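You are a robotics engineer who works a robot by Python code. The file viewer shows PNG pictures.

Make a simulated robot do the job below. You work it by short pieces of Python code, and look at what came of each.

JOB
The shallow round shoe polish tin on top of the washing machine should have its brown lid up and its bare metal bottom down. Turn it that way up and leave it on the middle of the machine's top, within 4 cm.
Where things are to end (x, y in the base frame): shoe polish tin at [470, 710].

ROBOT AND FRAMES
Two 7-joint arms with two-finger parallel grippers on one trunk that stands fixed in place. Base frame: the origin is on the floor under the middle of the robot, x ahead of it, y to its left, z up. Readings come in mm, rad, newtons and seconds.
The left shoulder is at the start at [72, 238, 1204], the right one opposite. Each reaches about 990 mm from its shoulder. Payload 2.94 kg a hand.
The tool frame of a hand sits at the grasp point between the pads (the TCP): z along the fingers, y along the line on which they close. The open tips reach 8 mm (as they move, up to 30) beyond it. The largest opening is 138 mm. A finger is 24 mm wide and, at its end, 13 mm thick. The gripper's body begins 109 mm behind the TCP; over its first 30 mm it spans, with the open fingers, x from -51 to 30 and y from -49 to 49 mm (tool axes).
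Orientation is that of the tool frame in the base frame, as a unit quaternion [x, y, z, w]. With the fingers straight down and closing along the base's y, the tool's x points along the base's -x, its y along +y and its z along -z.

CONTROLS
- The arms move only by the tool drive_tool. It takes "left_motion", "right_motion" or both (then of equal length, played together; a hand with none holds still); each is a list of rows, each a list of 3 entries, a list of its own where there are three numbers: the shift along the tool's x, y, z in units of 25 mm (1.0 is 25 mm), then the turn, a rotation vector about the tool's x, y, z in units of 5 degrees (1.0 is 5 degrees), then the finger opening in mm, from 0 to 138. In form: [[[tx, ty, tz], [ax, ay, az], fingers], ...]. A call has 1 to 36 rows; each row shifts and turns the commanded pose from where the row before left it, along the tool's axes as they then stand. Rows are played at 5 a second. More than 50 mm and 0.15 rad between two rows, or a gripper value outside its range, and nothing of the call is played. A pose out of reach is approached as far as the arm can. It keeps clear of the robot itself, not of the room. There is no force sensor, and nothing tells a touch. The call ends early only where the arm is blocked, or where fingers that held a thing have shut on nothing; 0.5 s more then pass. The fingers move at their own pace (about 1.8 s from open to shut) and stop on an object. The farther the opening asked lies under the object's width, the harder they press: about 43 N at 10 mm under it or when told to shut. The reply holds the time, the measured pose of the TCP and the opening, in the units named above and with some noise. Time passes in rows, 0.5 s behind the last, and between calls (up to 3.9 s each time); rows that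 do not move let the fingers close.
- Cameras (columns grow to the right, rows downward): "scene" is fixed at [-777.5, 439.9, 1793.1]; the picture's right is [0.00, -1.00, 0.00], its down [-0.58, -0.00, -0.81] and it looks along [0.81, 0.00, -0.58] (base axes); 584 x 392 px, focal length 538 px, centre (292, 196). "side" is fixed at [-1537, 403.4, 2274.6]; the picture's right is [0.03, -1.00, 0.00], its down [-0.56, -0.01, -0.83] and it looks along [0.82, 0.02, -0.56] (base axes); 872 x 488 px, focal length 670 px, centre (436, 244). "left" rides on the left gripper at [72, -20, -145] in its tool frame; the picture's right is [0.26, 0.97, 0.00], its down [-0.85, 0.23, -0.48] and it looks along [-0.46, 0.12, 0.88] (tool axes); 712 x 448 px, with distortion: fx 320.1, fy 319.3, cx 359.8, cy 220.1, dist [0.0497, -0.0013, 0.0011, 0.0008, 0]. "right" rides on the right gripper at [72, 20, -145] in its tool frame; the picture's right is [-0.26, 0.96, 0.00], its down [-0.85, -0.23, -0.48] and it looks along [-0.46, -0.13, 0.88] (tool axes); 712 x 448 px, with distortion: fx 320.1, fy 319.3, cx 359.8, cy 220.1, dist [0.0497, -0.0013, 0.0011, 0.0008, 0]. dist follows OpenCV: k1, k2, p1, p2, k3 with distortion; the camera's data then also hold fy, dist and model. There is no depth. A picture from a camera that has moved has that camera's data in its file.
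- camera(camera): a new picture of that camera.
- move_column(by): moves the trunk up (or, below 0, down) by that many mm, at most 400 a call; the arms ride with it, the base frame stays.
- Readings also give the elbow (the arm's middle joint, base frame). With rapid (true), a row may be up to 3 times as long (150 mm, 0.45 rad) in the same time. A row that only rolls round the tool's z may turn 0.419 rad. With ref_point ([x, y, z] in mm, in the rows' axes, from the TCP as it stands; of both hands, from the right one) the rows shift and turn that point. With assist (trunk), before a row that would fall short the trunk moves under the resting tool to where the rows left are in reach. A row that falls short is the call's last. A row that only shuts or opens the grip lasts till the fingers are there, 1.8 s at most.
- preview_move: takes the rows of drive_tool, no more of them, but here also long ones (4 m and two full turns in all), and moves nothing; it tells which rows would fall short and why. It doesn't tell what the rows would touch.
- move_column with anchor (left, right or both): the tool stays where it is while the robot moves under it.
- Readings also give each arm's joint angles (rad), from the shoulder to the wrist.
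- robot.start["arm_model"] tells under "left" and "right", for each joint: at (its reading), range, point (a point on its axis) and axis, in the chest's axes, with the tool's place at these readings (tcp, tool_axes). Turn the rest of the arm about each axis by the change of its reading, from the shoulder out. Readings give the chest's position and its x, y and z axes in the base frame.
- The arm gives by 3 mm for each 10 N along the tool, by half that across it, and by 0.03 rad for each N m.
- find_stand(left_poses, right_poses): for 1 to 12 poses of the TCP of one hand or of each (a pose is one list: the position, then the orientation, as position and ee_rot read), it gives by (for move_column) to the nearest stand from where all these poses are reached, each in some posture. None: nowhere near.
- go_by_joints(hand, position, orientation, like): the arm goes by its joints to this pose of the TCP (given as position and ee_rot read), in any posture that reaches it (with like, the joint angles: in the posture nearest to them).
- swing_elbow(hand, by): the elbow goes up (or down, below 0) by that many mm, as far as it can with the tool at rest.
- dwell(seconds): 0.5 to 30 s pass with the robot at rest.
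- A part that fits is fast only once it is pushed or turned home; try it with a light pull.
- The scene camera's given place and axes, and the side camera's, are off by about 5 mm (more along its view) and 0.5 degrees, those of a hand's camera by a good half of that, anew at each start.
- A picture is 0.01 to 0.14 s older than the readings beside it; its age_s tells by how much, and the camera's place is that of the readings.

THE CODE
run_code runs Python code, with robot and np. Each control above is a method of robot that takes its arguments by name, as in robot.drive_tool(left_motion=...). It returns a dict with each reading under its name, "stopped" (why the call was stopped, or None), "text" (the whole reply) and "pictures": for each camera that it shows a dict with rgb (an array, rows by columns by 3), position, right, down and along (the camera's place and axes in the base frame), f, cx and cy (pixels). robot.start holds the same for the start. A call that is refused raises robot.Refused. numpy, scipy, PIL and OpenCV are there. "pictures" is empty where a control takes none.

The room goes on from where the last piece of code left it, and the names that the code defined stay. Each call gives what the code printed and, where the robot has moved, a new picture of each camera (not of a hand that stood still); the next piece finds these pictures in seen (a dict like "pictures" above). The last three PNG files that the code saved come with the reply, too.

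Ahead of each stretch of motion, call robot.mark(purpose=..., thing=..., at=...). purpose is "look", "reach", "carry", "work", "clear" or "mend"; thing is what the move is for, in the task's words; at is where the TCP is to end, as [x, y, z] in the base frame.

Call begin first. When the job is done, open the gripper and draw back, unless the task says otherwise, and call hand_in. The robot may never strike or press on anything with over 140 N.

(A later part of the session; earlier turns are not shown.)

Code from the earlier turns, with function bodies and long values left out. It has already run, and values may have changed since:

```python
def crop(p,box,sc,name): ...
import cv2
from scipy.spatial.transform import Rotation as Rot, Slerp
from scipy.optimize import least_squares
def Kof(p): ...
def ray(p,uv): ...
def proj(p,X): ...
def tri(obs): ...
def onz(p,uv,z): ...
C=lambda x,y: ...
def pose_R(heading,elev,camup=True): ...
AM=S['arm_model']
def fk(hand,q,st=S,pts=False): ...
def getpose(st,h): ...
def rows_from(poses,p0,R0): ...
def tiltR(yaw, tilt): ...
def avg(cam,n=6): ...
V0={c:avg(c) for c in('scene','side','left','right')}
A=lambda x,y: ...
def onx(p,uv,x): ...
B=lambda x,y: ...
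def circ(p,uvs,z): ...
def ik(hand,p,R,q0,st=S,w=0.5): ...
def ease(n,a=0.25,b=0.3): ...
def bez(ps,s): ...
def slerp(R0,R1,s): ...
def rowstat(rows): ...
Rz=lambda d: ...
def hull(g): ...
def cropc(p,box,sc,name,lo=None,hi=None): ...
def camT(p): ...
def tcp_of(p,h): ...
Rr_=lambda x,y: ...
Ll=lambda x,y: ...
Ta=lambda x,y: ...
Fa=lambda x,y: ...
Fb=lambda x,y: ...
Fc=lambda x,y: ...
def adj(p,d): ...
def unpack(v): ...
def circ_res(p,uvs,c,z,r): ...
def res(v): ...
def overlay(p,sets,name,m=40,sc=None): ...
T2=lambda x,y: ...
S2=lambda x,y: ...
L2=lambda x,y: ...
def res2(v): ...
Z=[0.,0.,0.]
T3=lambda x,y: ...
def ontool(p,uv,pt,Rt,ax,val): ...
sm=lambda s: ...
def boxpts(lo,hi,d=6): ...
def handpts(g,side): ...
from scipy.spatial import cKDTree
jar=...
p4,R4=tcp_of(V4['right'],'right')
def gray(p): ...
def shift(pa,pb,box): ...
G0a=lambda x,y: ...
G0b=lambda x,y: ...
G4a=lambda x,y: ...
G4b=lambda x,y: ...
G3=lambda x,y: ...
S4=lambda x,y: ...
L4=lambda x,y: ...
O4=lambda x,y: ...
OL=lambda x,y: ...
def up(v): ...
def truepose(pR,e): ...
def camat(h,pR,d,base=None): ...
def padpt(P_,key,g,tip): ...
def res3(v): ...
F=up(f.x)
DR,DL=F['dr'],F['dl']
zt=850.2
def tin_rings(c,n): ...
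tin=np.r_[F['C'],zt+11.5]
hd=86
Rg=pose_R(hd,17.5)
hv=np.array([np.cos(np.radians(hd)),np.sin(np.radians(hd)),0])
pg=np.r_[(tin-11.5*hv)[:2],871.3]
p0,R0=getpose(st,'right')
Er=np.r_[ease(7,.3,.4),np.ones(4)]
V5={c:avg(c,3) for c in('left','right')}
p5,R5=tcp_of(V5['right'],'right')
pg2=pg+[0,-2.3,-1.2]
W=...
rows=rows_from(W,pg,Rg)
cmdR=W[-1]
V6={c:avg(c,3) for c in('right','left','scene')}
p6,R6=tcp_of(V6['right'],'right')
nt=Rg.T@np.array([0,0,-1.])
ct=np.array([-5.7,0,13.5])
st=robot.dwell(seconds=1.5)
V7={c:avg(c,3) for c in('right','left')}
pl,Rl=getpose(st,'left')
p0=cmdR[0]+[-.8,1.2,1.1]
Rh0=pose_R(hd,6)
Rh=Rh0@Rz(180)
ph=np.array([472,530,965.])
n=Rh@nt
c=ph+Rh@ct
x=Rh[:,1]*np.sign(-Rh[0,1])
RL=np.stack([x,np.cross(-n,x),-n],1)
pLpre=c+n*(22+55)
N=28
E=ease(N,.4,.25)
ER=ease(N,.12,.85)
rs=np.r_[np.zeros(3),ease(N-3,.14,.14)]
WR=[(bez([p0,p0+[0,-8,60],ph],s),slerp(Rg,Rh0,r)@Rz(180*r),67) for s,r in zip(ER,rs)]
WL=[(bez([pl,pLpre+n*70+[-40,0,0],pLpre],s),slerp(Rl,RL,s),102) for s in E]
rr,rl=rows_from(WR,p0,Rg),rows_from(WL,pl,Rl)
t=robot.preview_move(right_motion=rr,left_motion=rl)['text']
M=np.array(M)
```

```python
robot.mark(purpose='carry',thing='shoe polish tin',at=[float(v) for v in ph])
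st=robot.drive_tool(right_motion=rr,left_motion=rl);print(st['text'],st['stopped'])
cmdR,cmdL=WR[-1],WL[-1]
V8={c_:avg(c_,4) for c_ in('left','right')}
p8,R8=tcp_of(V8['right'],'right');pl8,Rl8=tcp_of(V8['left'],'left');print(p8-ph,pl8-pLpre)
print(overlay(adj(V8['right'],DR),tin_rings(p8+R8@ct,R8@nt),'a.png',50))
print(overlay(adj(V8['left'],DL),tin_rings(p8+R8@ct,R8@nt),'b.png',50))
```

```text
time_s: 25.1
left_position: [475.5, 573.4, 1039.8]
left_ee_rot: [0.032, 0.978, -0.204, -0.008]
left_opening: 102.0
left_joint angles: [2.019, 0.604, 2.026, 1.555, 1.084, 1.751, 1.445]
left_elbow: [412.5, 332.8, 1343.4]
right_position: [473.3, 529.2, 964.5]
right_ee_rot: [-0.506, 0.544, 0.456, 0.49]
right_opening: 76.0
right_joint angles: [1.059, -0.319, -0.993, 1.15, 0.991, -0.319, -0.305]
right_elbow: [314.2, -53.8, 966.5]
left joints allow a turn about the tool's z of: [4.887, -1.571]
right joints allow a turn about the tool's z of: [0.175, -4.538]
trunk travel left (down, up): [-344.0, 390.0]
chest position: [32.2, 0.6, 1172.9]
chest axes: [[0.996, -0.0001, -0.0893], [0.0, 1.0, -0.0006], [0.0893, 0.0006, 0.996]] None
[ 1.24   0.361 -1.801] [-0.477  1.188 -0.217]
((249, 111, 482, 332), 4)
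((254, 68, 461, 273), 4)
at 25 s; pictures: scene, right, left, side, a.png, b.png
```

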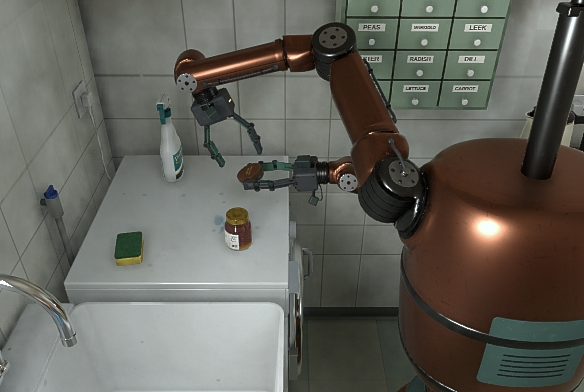

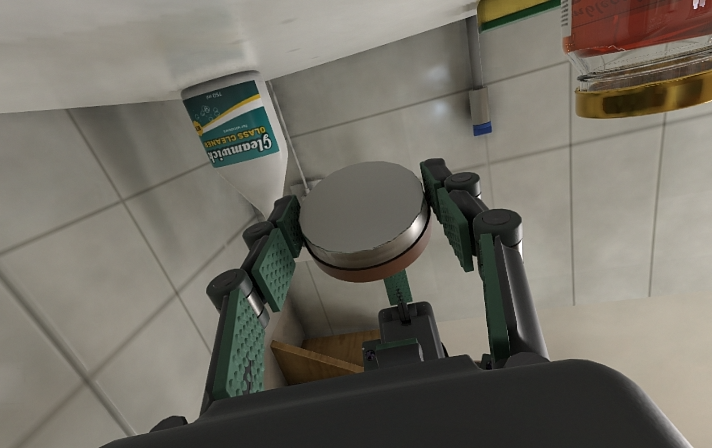

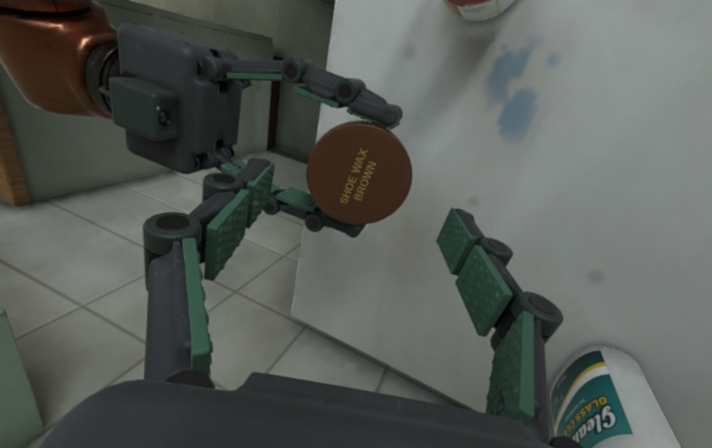

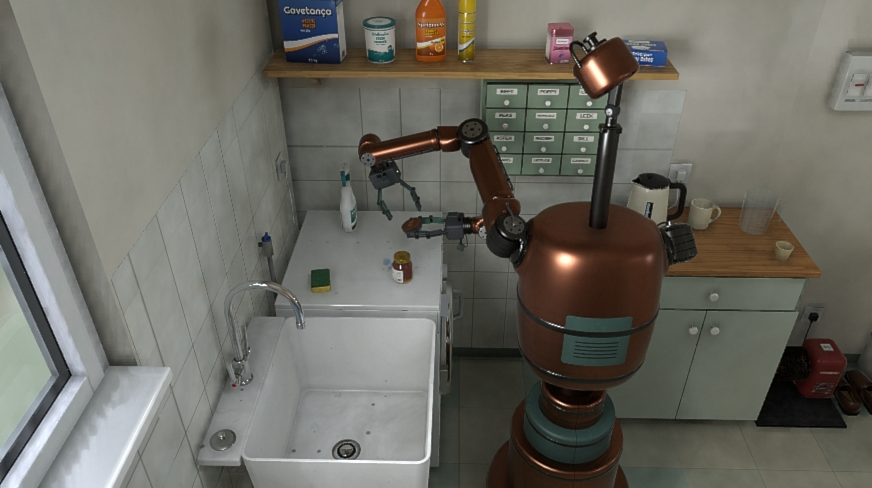

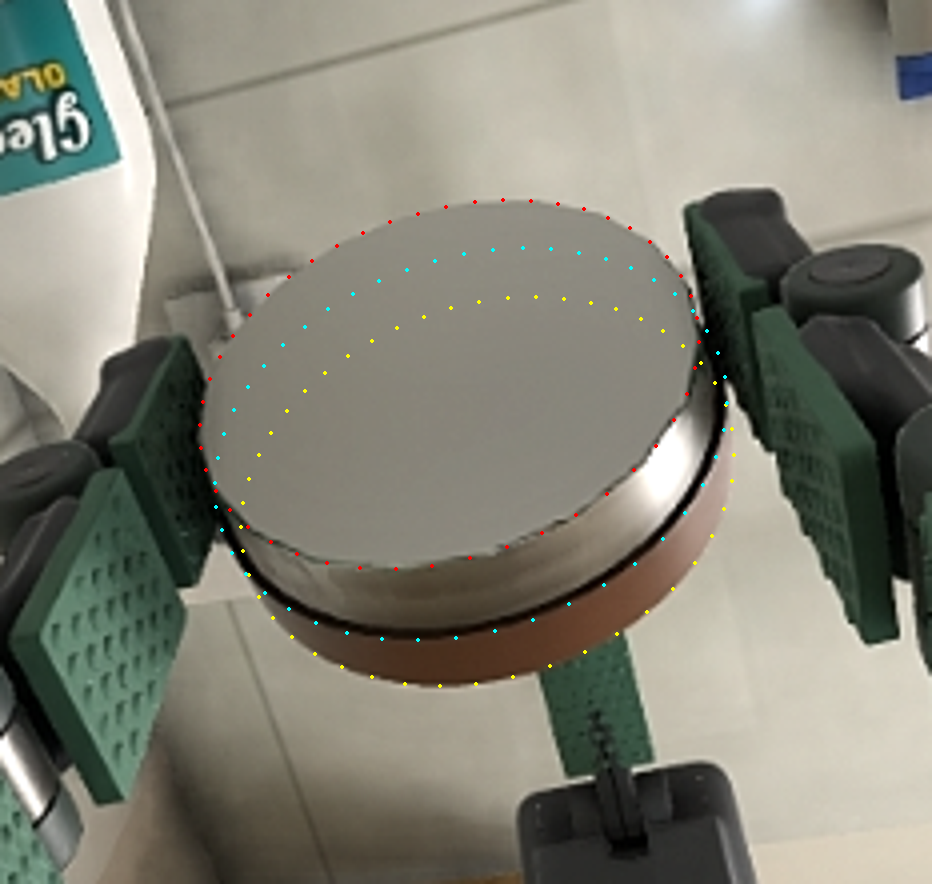

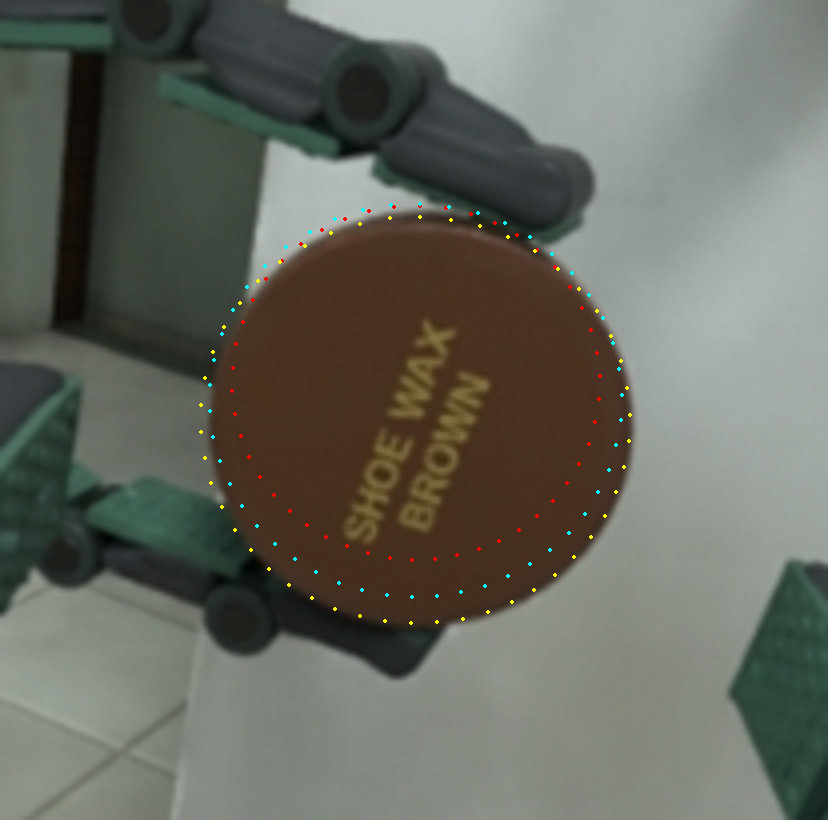

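```python
pa,Ra=getpose(st,'right');pla,Rla=getpose(st,'left')
pR=(pa+p8)/2;RR=slerp(Ra,R8,.5);pL=(pla+pl8)/2;RLm=slerp(Rla,Rl8,.5)
c=pR+RR@ct;n=RR@nt
O8=lambda x,y:(254+x/4,68+y/4)
lid=np.array([ontool(adj(V8['left'],DL),O8(*u),pl8,Rl8,2,(Rl8.T@(p8+R8@ct-pl8))[2]-11) for u in[(209,420),(222,495),(330,607),(420,627),(510,607),(590,545),(633,430),(610,325),(420,224)]])
print('cam',least_squares(lambda k:np.linalg.norm(lid[:,:2]-k[:2],axis=1)-k[2],[0,0,37]).x,'kin',RLm.T@(c-pL),RLm.T@n)
c=c+RLm@[-.5,.5,0]
x=RR[:,1]*np.sign(-RR[0,1]);RLg=np.stack([x,np.cross(-n,x),-n],1);pLg=c+n*20.5
W=[(pL+(pLg-pL)*s,slerp(RLm,RLg,s),102) for s in ease(6,.3,.6)]+[(pLg,RLg,102),(pLg,RLg,67)]
HR=handpts(76,1)@RR.T+pR;print([round(cKDTree(HR).query(handpts(max(g,75),-1)@R.T+p)[0].min()) for p,R,g in W])
rows=rows_from(W,pL,RLm);rows[-1]=[Z,Z,67.];rows[-2]=[Z,Z,102.];print(rowstat(rows))
t=robot.preview_move(left_motion=rows)['text'];print(t)
assert t.startswith('every row')
robot.mark(purpose='reach',thing='shoe polish tin',at=[float(v) for v in pLg])
st=robot.drive_tool(left_motion=rows);print(st['text'],st['stopped'])
cmdL=W[-1]
V9={c_:avg(c_,3) for c_ in('left','right')}
p9,R9=tcp_of(V9['right'],'right');pl9,Rl9=tcp_of(V9['left'],'left');print(Rl9.T@(p9+R9@ct-pl9))
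print(overlay(adj(V9['right'],DR),tin_rings(p9+R9@ct,R9@nt)+[np.array([[sx*11.6,sy*38.5,z] for sx in(-1,1) for sy in(-1,1) for z in np.linspace(-5,27.5,6)])@Rl9.T+pl9],'a.png',50))
print(overlay(adj(V9['left'],DL),tin_rings(pl9+Rl9@[0,0,20.5],-Rl9[:,2]),'b.png',50))
```

```text
cam [-2.412  1.22  37.166] kin [-1.47   0.365 77.967] [ 0.    -0.001 -1.   ]
[61, 49, 37, 30, 27, 26, 26, 26]
(8, np.float64(16.8), np.float64(0.002))
every row is in reach
time_s: 28.2
left_position: [475.1, 550.1, 986.4]
left_ee_rot: [0.037, 0.978, -0.204, -0.009]
left_opening: 75.5
left_joint angles: [1.97, 0.539, 2.1, 1.656, 1.15, 1.67, 1.401]
left_elbow: [420.3, 312.4, 1318.9]
right_position: [473.0, 529.1, 964.2]
right_ee_rot: [-0.505, 0.545, 0.455, 0.49]
right_opening: 76.0
right_joint angles: [1.059, -0.319, -0.993, 1.15, 0.991, -0.321, -0.304]
right_elbow: [313.5, -55.0, 967.4]
left joints allow a turn about the tool's z of: [4.712, -1.571]
trunk travel left (down, up): [-344.0, 390.0]
chest position: [32.1, 0.6, 1172.9]
chest axes: [[0.996, 0.0, -0.0893], [0.0, 1.0, -0.0006], [0.0893, 0.0006, 0.996]] None
[ 1.366  2.732 21.557]
((249, 111, 482, 356), 4)
((238, 86, 478, 318), 4)
at 28 s; pictures: scene, left, side, a.png, b.png
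```

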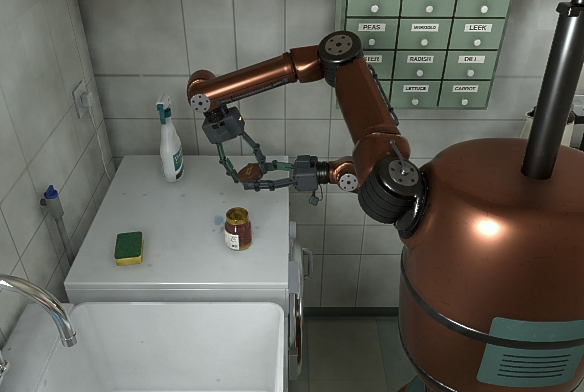

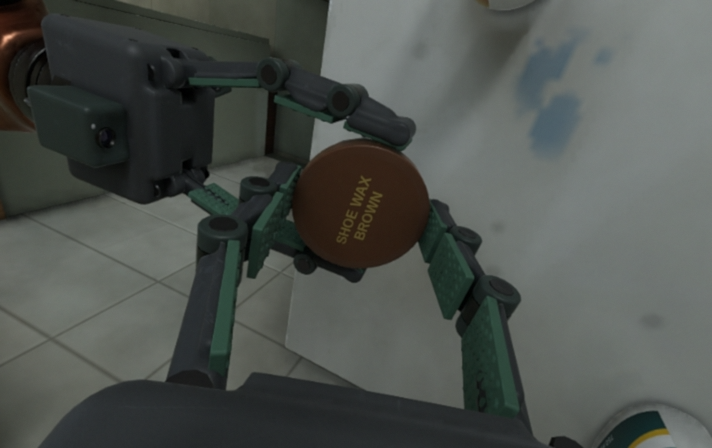

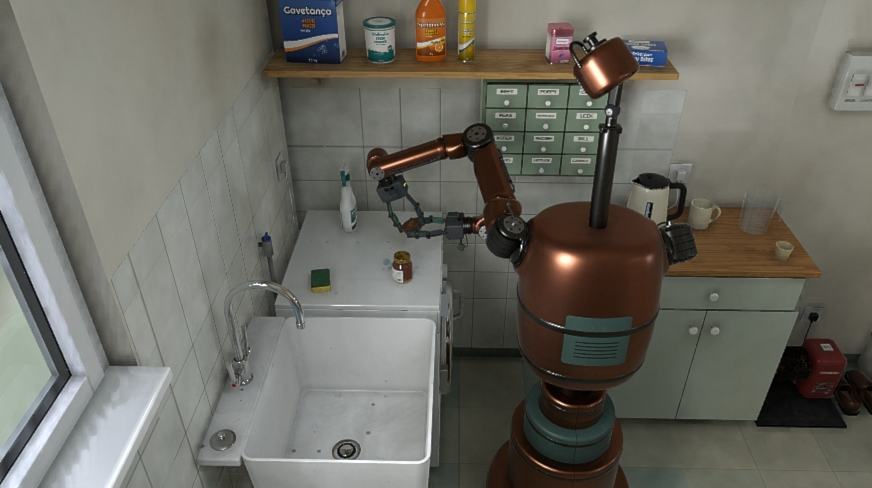

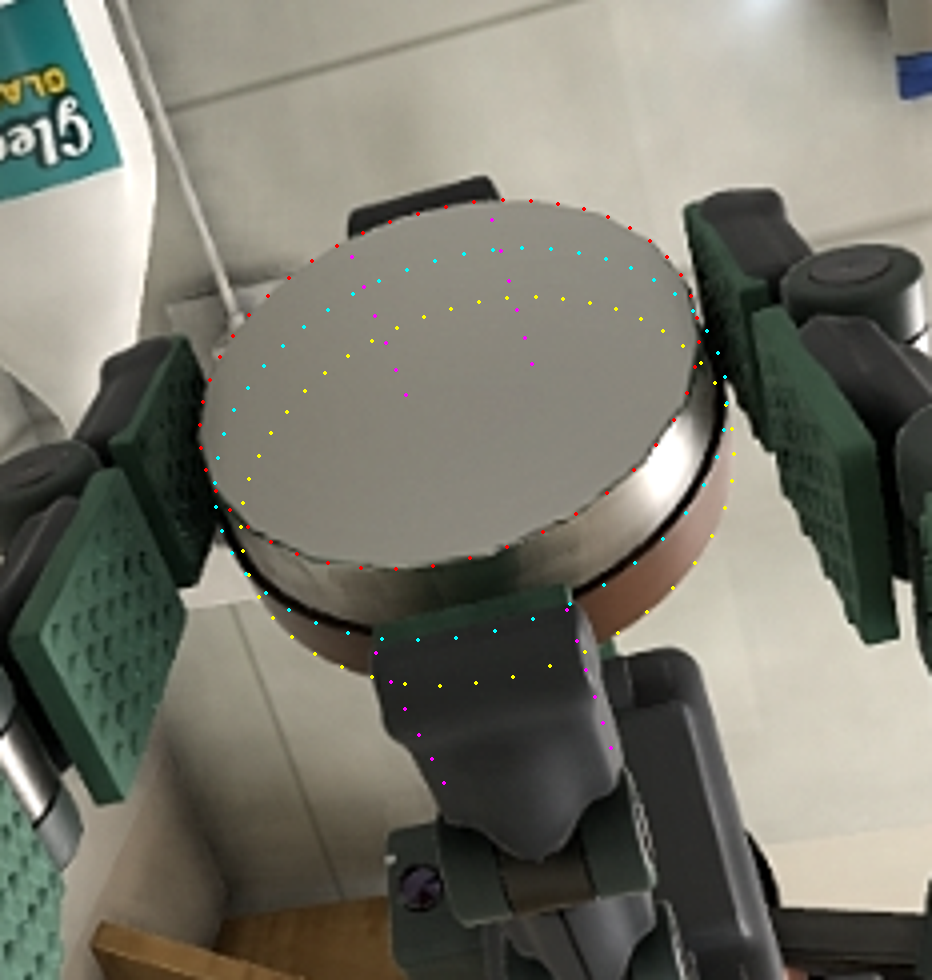

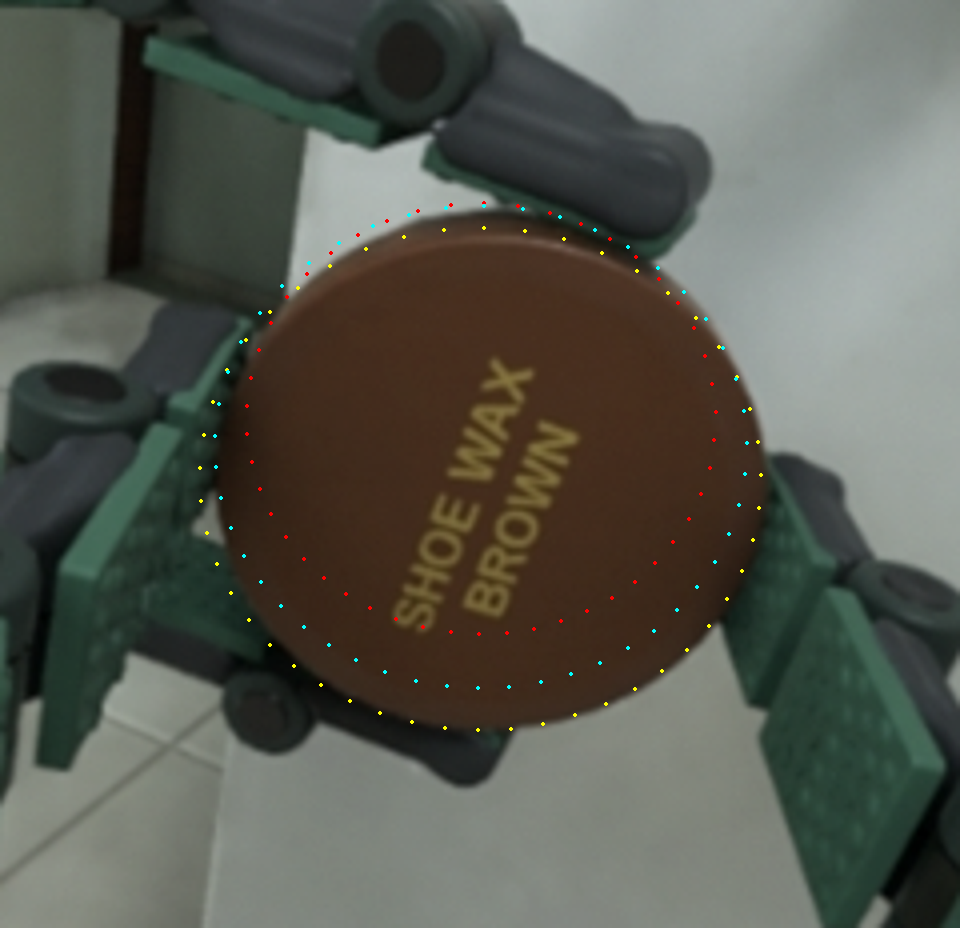

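```python
print('counter edge',onz(V0['right'],(160,50),900),onz(V0['right'],(290,315),900))
pRb=ph-Rh[:,2]*85+[0,0,10]
rowsR=[[Z,Z,106.]]+rows_from([(ph+(pRb-ph)*s,Rh,106) for s in ease(6,.45,.4)],ph,Rh)
for r in rowsR:r[1]=[0.,0.,0.]
Rf=Rz(hd-90)@np.diag([-1.,1,-1]);pf=np.array([470,710,882.3])
N=15;E=ease(N,.25,.6);Er=np.r_[ease(N-4,.3,.4),np.ones(4)]
W=[(bez([pLg,pLg+[0,90,0],pf+[0,0,75],pf],s),slerp(RLg,Rf,r),67) for s,r in zip(E,Er)]
rowsL=rows_from(W,pLg,RLg);print(rowstat(rowsL),[round(p[2]-pf[2],1) for p,R,g in W])
t1=robot.preview_move(right_motion=rowsR)['text'];t2=robot.preview_move(left_motion=rowsL)['text'];print(t1,t2)
assert t1.startswith('every row') and t2.startswith('every row')
robot.mark(purpose='clear',thing='shoe polish tin',at=[float(v) for v in pRb])
st=robot.drive_tool(right_motion=rowsR);print(st['right_position'],st['right_opening'],st['right_elbow'],st['left_position'],st['left_opening'],st['stopped'])
assert st['stopped'] is None and st['left_opening']>73
robot.mark(purpose='carry',thing='shoe polish tin',at=[float(v) for v in pf])
st=robot.drive_tool(left_motion=rowsL);print(st['text'],st['stopped'])
cmdL=W[-1]
V10={c_:avg(c_,3) for c_ in('left','right')}
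pl10,Rl10=tcp_of(V10['left'],'left');print(pl10)
cg=np.r_[(pl10+Rl10@[0,0,21.5])[:2],zt+11.5]
print(overlay(adj(V10['left'],DL),tin_rings(cg,np.array([0,0,1.])),'b.png',50))
print(overlay(adj(V10['right'],DR),tin_rings(cg,np.array([0,0,1.])),'a.png',30))
```

```text
counter edge [ 389.538 -167.738  900.   ] [ 778.365 -174.277  900.   ]
(15, np.float64(26.1), np.float64(0.057)) [np.float64(104.4), np.float64(104.1), np.float64(102.7), np.float64(98.8), np.float64(92.0), np.float64(82.4), np.float64(70.6), np.float64(57.9), np.float64(45.0), np.float64(32.7), np.float64(21.7), np.float64(12.6), np.float64(5.7), np.float64(1.4), np.float64(0.0)]
every row is in reach every row is in reach
[466.3, 446.5, 982.2] 105.7 [313.8, -125.9, 919.2] [475.4, 550.4, 986.4] 75.5 None
time_s: 34.1
left_position: [470.1, 710.6, 882.9]
left_ee_rot: [0.039, 0.999, -0.001, 0.0]
left_opening: 75.5
left_joint angles: [1.721, 0.618, 2.155, 1.515, 1.401, 1.269, 1.337]
left_elbow: [424.0, 366.6, 1238.4]
right_position: [466.0, 446.7, 982.3]
right_ee_rot: [-0.506, 0.545, 0.456, 0.489]
right_opening: 105.7
right_joint angles: [0.89, -0.147, -0.967, 1.524, 0.824, -0.496, -0.176]
right_elbow: [312.9, -124.5, 920.4]
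left joints allow a turn about the tool's z of: [4.538, -1.571]
trunk travel left (down, up): [-344.0, 390.0]
chest position: [31.9, 0.6, 1173.1]
chest axes: [[0.996, -0.0001, -0.089], [0.0, 1.0, -0.0006], [0.089, 0.0006, 0.996]] None
[469.504 709.803 882.983]
((238, 86, 477, 317), 4)
((288, 0, 416, 82), 7)
at 34 s; pictures: scene, right, left, side, b.png, a.png
```

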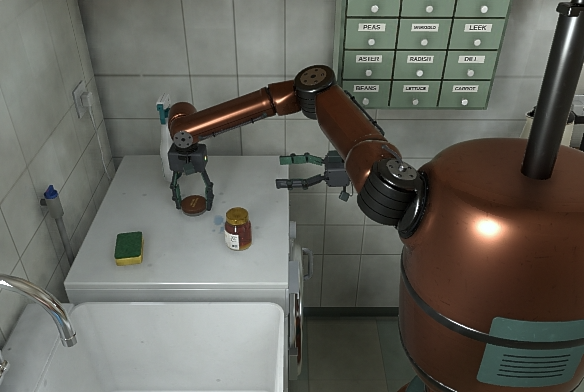

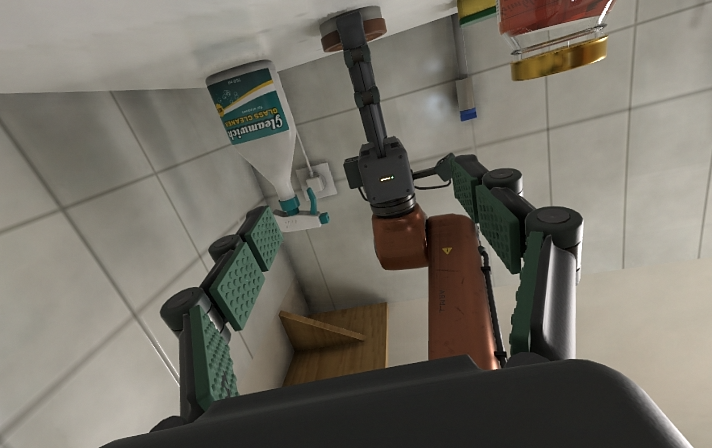

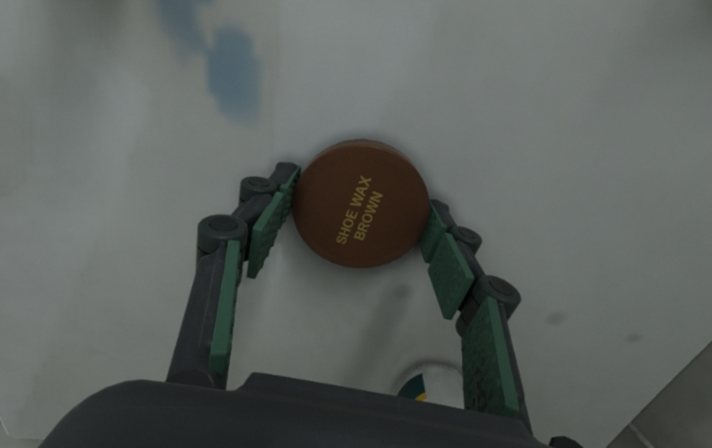

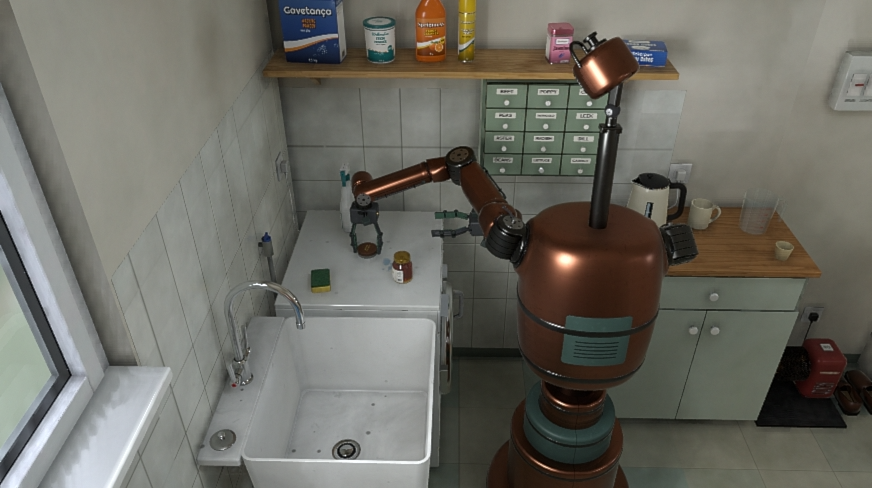

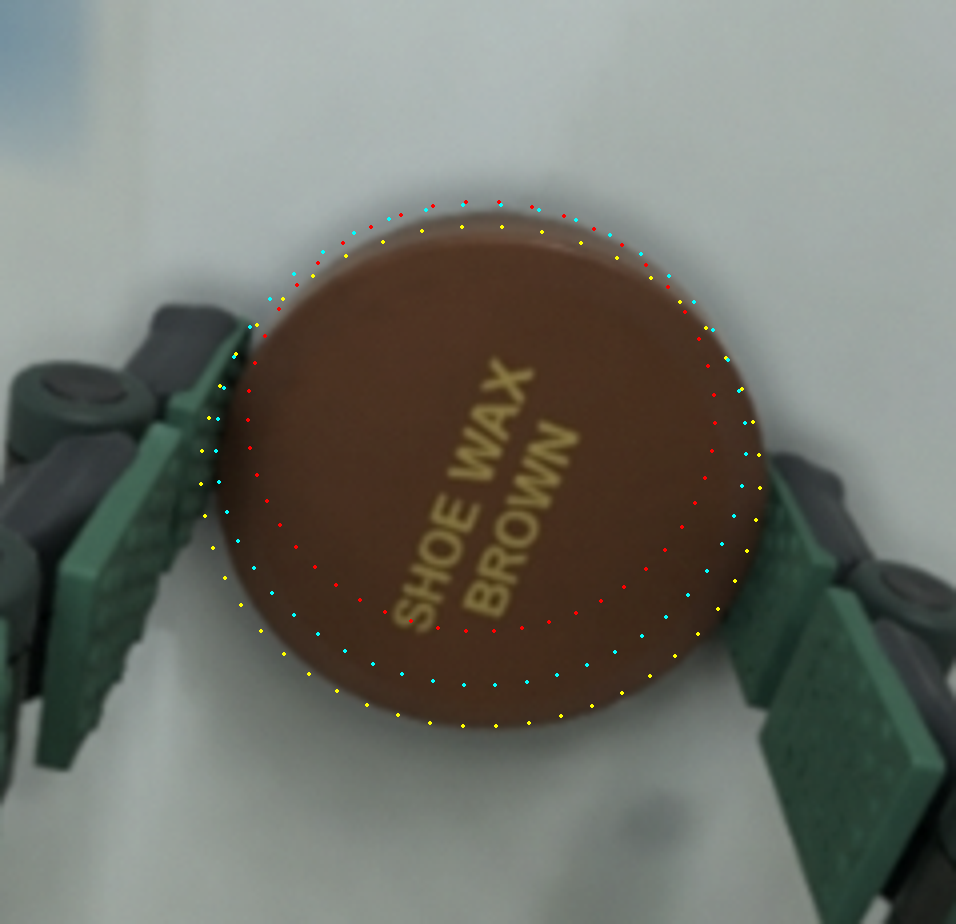

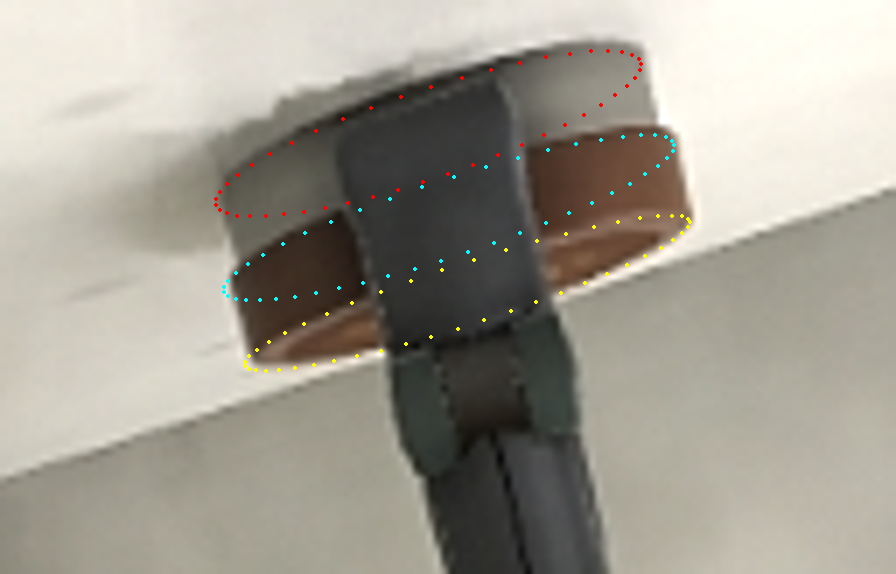

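```python
for z in (820,850,880,900,920):print(z,onz(V0['right'],(160,50),z),onz(V0['side'],(470+800/4,60+843/4),z),onz(V0['side'],(470+1300/4,60+843/4),z))
q=np.array(st['right_joint angles']);Tt,_,ps=fk('right',q,st,True);print(ps)
m=AM['right'];R=np.eye(3)
for i in range(3):R=R@Rot.from_rotvec(np.array(m['axis'][i])*(q[i]-m['at'][i])).as_matrix()
ax=np.array(st['chest axes']).T@R@np.array(m['axis'][3]);print('elbow axis',ax)
for z in(860,880,900):
    k=onz(V0['right'],(160,50),z);d=k-ps[3];print(z,'axial',d@ax,'radial',np.linalg.norm(d-(d@ax)*ax))
```

```text
820 [ 379.414 -209.638  820.   ] [ 438.099 -394.633  820.   ] [ 449.987 -848.244  820.   ]
850 [ 383.21  -193.925  850.   ] [ 397.364 -378.174  850.   ] [ 409.007 -822.43   850.   ]
880 [ 387.007 -178.213  880.   ] [ 356.629 -361.715  880.   ] [ 368.027 -796.615  880.   ]
900 [ 389.538 -167.738  900.   ] [ 329.473 -350.743  900.   ] [ 340.707 -779.406  900.   ]
920 [ 392.069 -157.263  920.   ] [ 302.316 -339.77   920.   ] [ 313.387 -762.197  920.   ]
[[  51.431 -174.602 1171.56 ]
 [  69.061 -246.156 1177.72 ]
 [ 140.735 -218.706 1095.807]
 [ 311.85  -125.812  917.51 ]
 [ 348.152  -17.992  935.011]
 [ 446.972  191.661 1011.055]
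 [ 450.689  246.24  1005.193]]
elbow axis [ 0.761 -0.346  0.55 ]
860 axial 45.355052910330166 radial 102.3617929134103
880 axial 54.65239225333779 radial 82.5479021305875
900 axial 63.94973159634537 radial 63.32249338642018
at 34 s; pictures: none, as the robot has not moved
```

```python
pe=pf+[-15,-20,140]
rows=[[Z,Z,108.]]+rows_from([(bez([pf,pf+[0,0,80],pe],s),Rf,108) for s in ease(8,.4,.4)],pf,Rf)
for r in rows:r[1]=[0.,0.,0.]
t=robot.preview_move(left_motion=rows)['text'];print(t)
assert t.startswith('every row')
robot.mark(purpose='clear',thing='shoe polish tin',at=[float(v) for v in pe])
st=robot.drive_tool(left_motion=rows);print(st['left_position'],st['left_opening'],st['stopped'])
VE={c_:avg(c_,3) for c_ in('left','right','scene','side')}
print(overlay(adj(VE['left'],DL),tin_rings(np.array([470,710,zt+11.5]),np.array([0,0,1.])),'a.png',40))
print(overlay(adj(VE['right'],DR),tin_rings(np.array([470,710,zt+11.5]),np.array([0,0,1.])),'b.png',30))
im=VE['left']['rgb'].astype(float);mk=((im[...,0]>1.3*im[...,1])&(im[...,0]>30)).astype(np.uint8)
nl,lab,stt,cen=cv2.connectedComponentsWithStats(cv2.morphologyEx(mk,cv2.MORPH_CLOSE,np.ones((9,9))))
u0=proj(adj(VE['left'],DL),[470,710,870])[0];k=1+np.argmin(np.linalg.norm(cen[1:]-u0,axis=1));print('tin',onz(adj(VE['left'],DL),cen[k]+.5,868),stt[k])
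for n_,b_ in dict(jar=(222,222,256,254),sponge=(108,226,150,270),bottle=(155,135,180,185)).items():print(n_,shift(V0['scene'],VE['scene'],b_))
print('bottle side',shift(V0['side'],VE['side'],(335,200,360,236)))
```

```text
every row is in reach
[454.4, 690.7, 1024.4] 107.4 None
((295, 80, 454, 238), 6)
((288, 0, 416, 83), 7)
tin [469.433 712.724 868.   ] [ 340  124   76   74 4368]
jar (array([0.003, 0.003], dtype=float32), 0.9994)
sponge (array([-0.007,  0.041], dtype=float32), 0.9977)
bottle (array([-2.328,  2.063], dtype=float32), 0.19)
bottle side (array([-0.455,  0.564], dtype=float32), 0.5855)
at 37 s; pictures: scene, left, side, a.png, b.png
```

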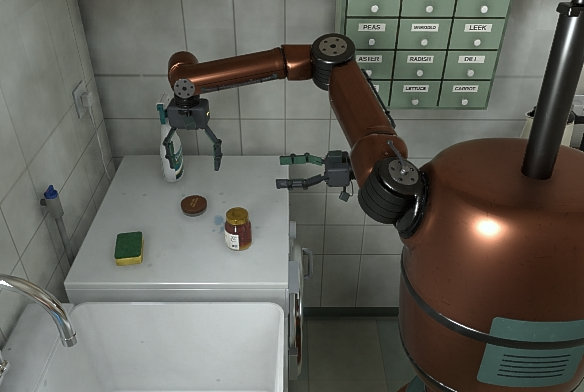

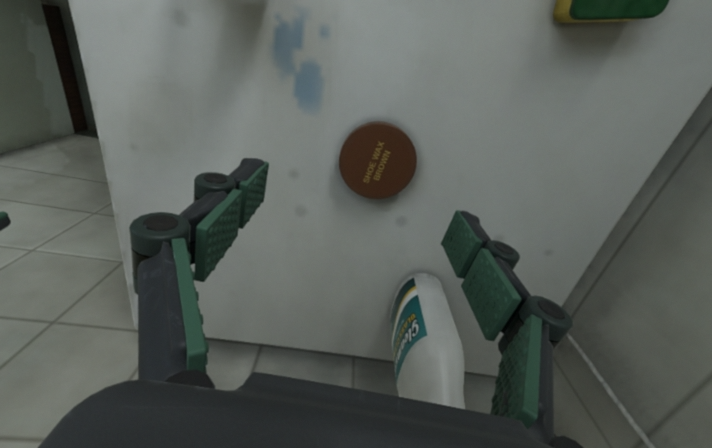

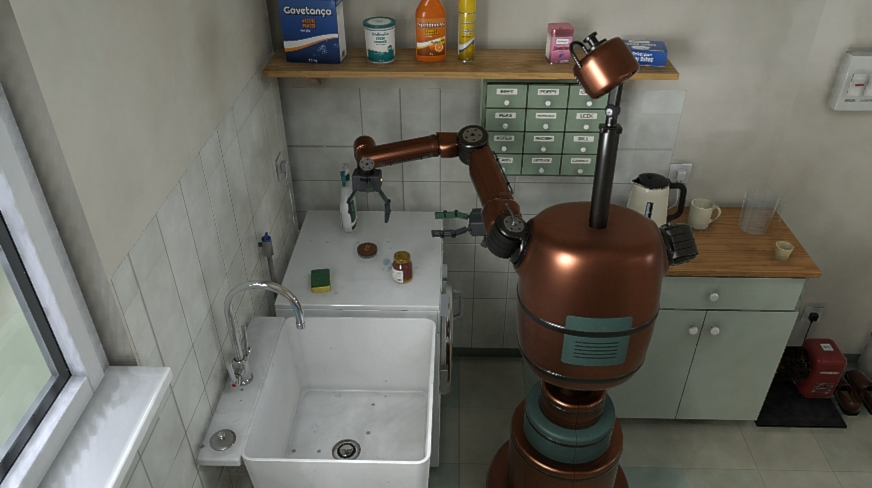

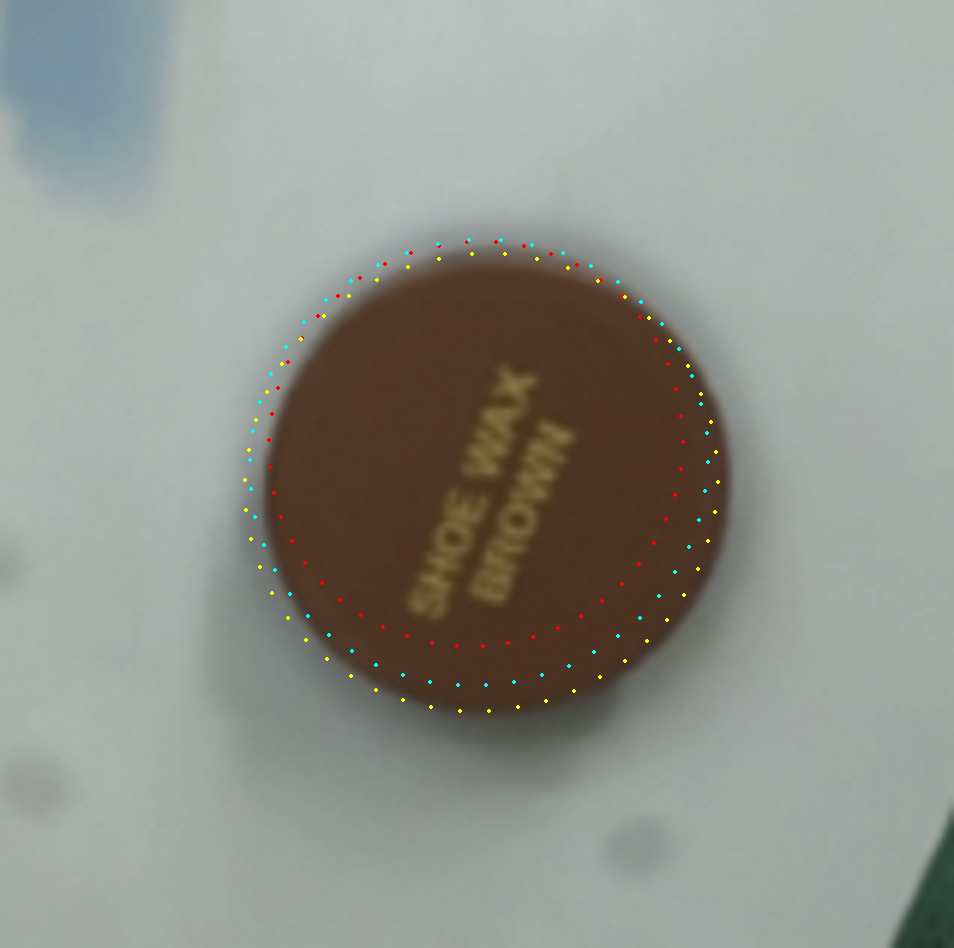

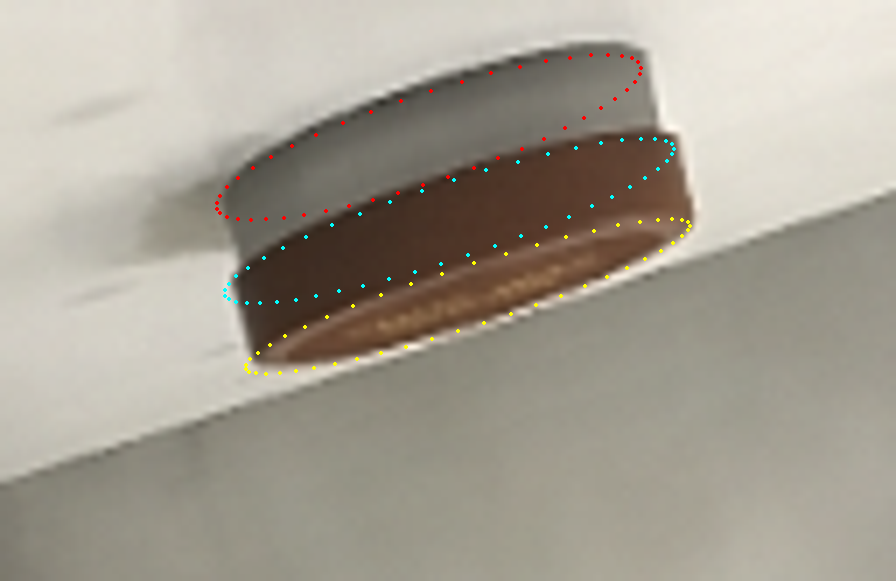

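```python
print('base',shift(V0['side'],VE['side'],(337,222,352,236)),'head',shift(V0['side'],VE['side'],(336,160,351,186)))
print('base near edge now',onz(adj(VE['left'],DL),(420,272),850),'start',onz(adj(V0['left'],DL),(220+538/3,100+812/3),850))
```

```text
base (array([0.031, 0.003], dtype=float32), 0.9969) head (array([0.031, 0.075], dtype=float32), 0.9576)
base near edge now [603.287 795.378 850.   ] start [611.008 799.115 850.   ]
at 37 s; pictures: none, as the robot has not moved
```

Request:
hand_in()

```text
Handed in.
```

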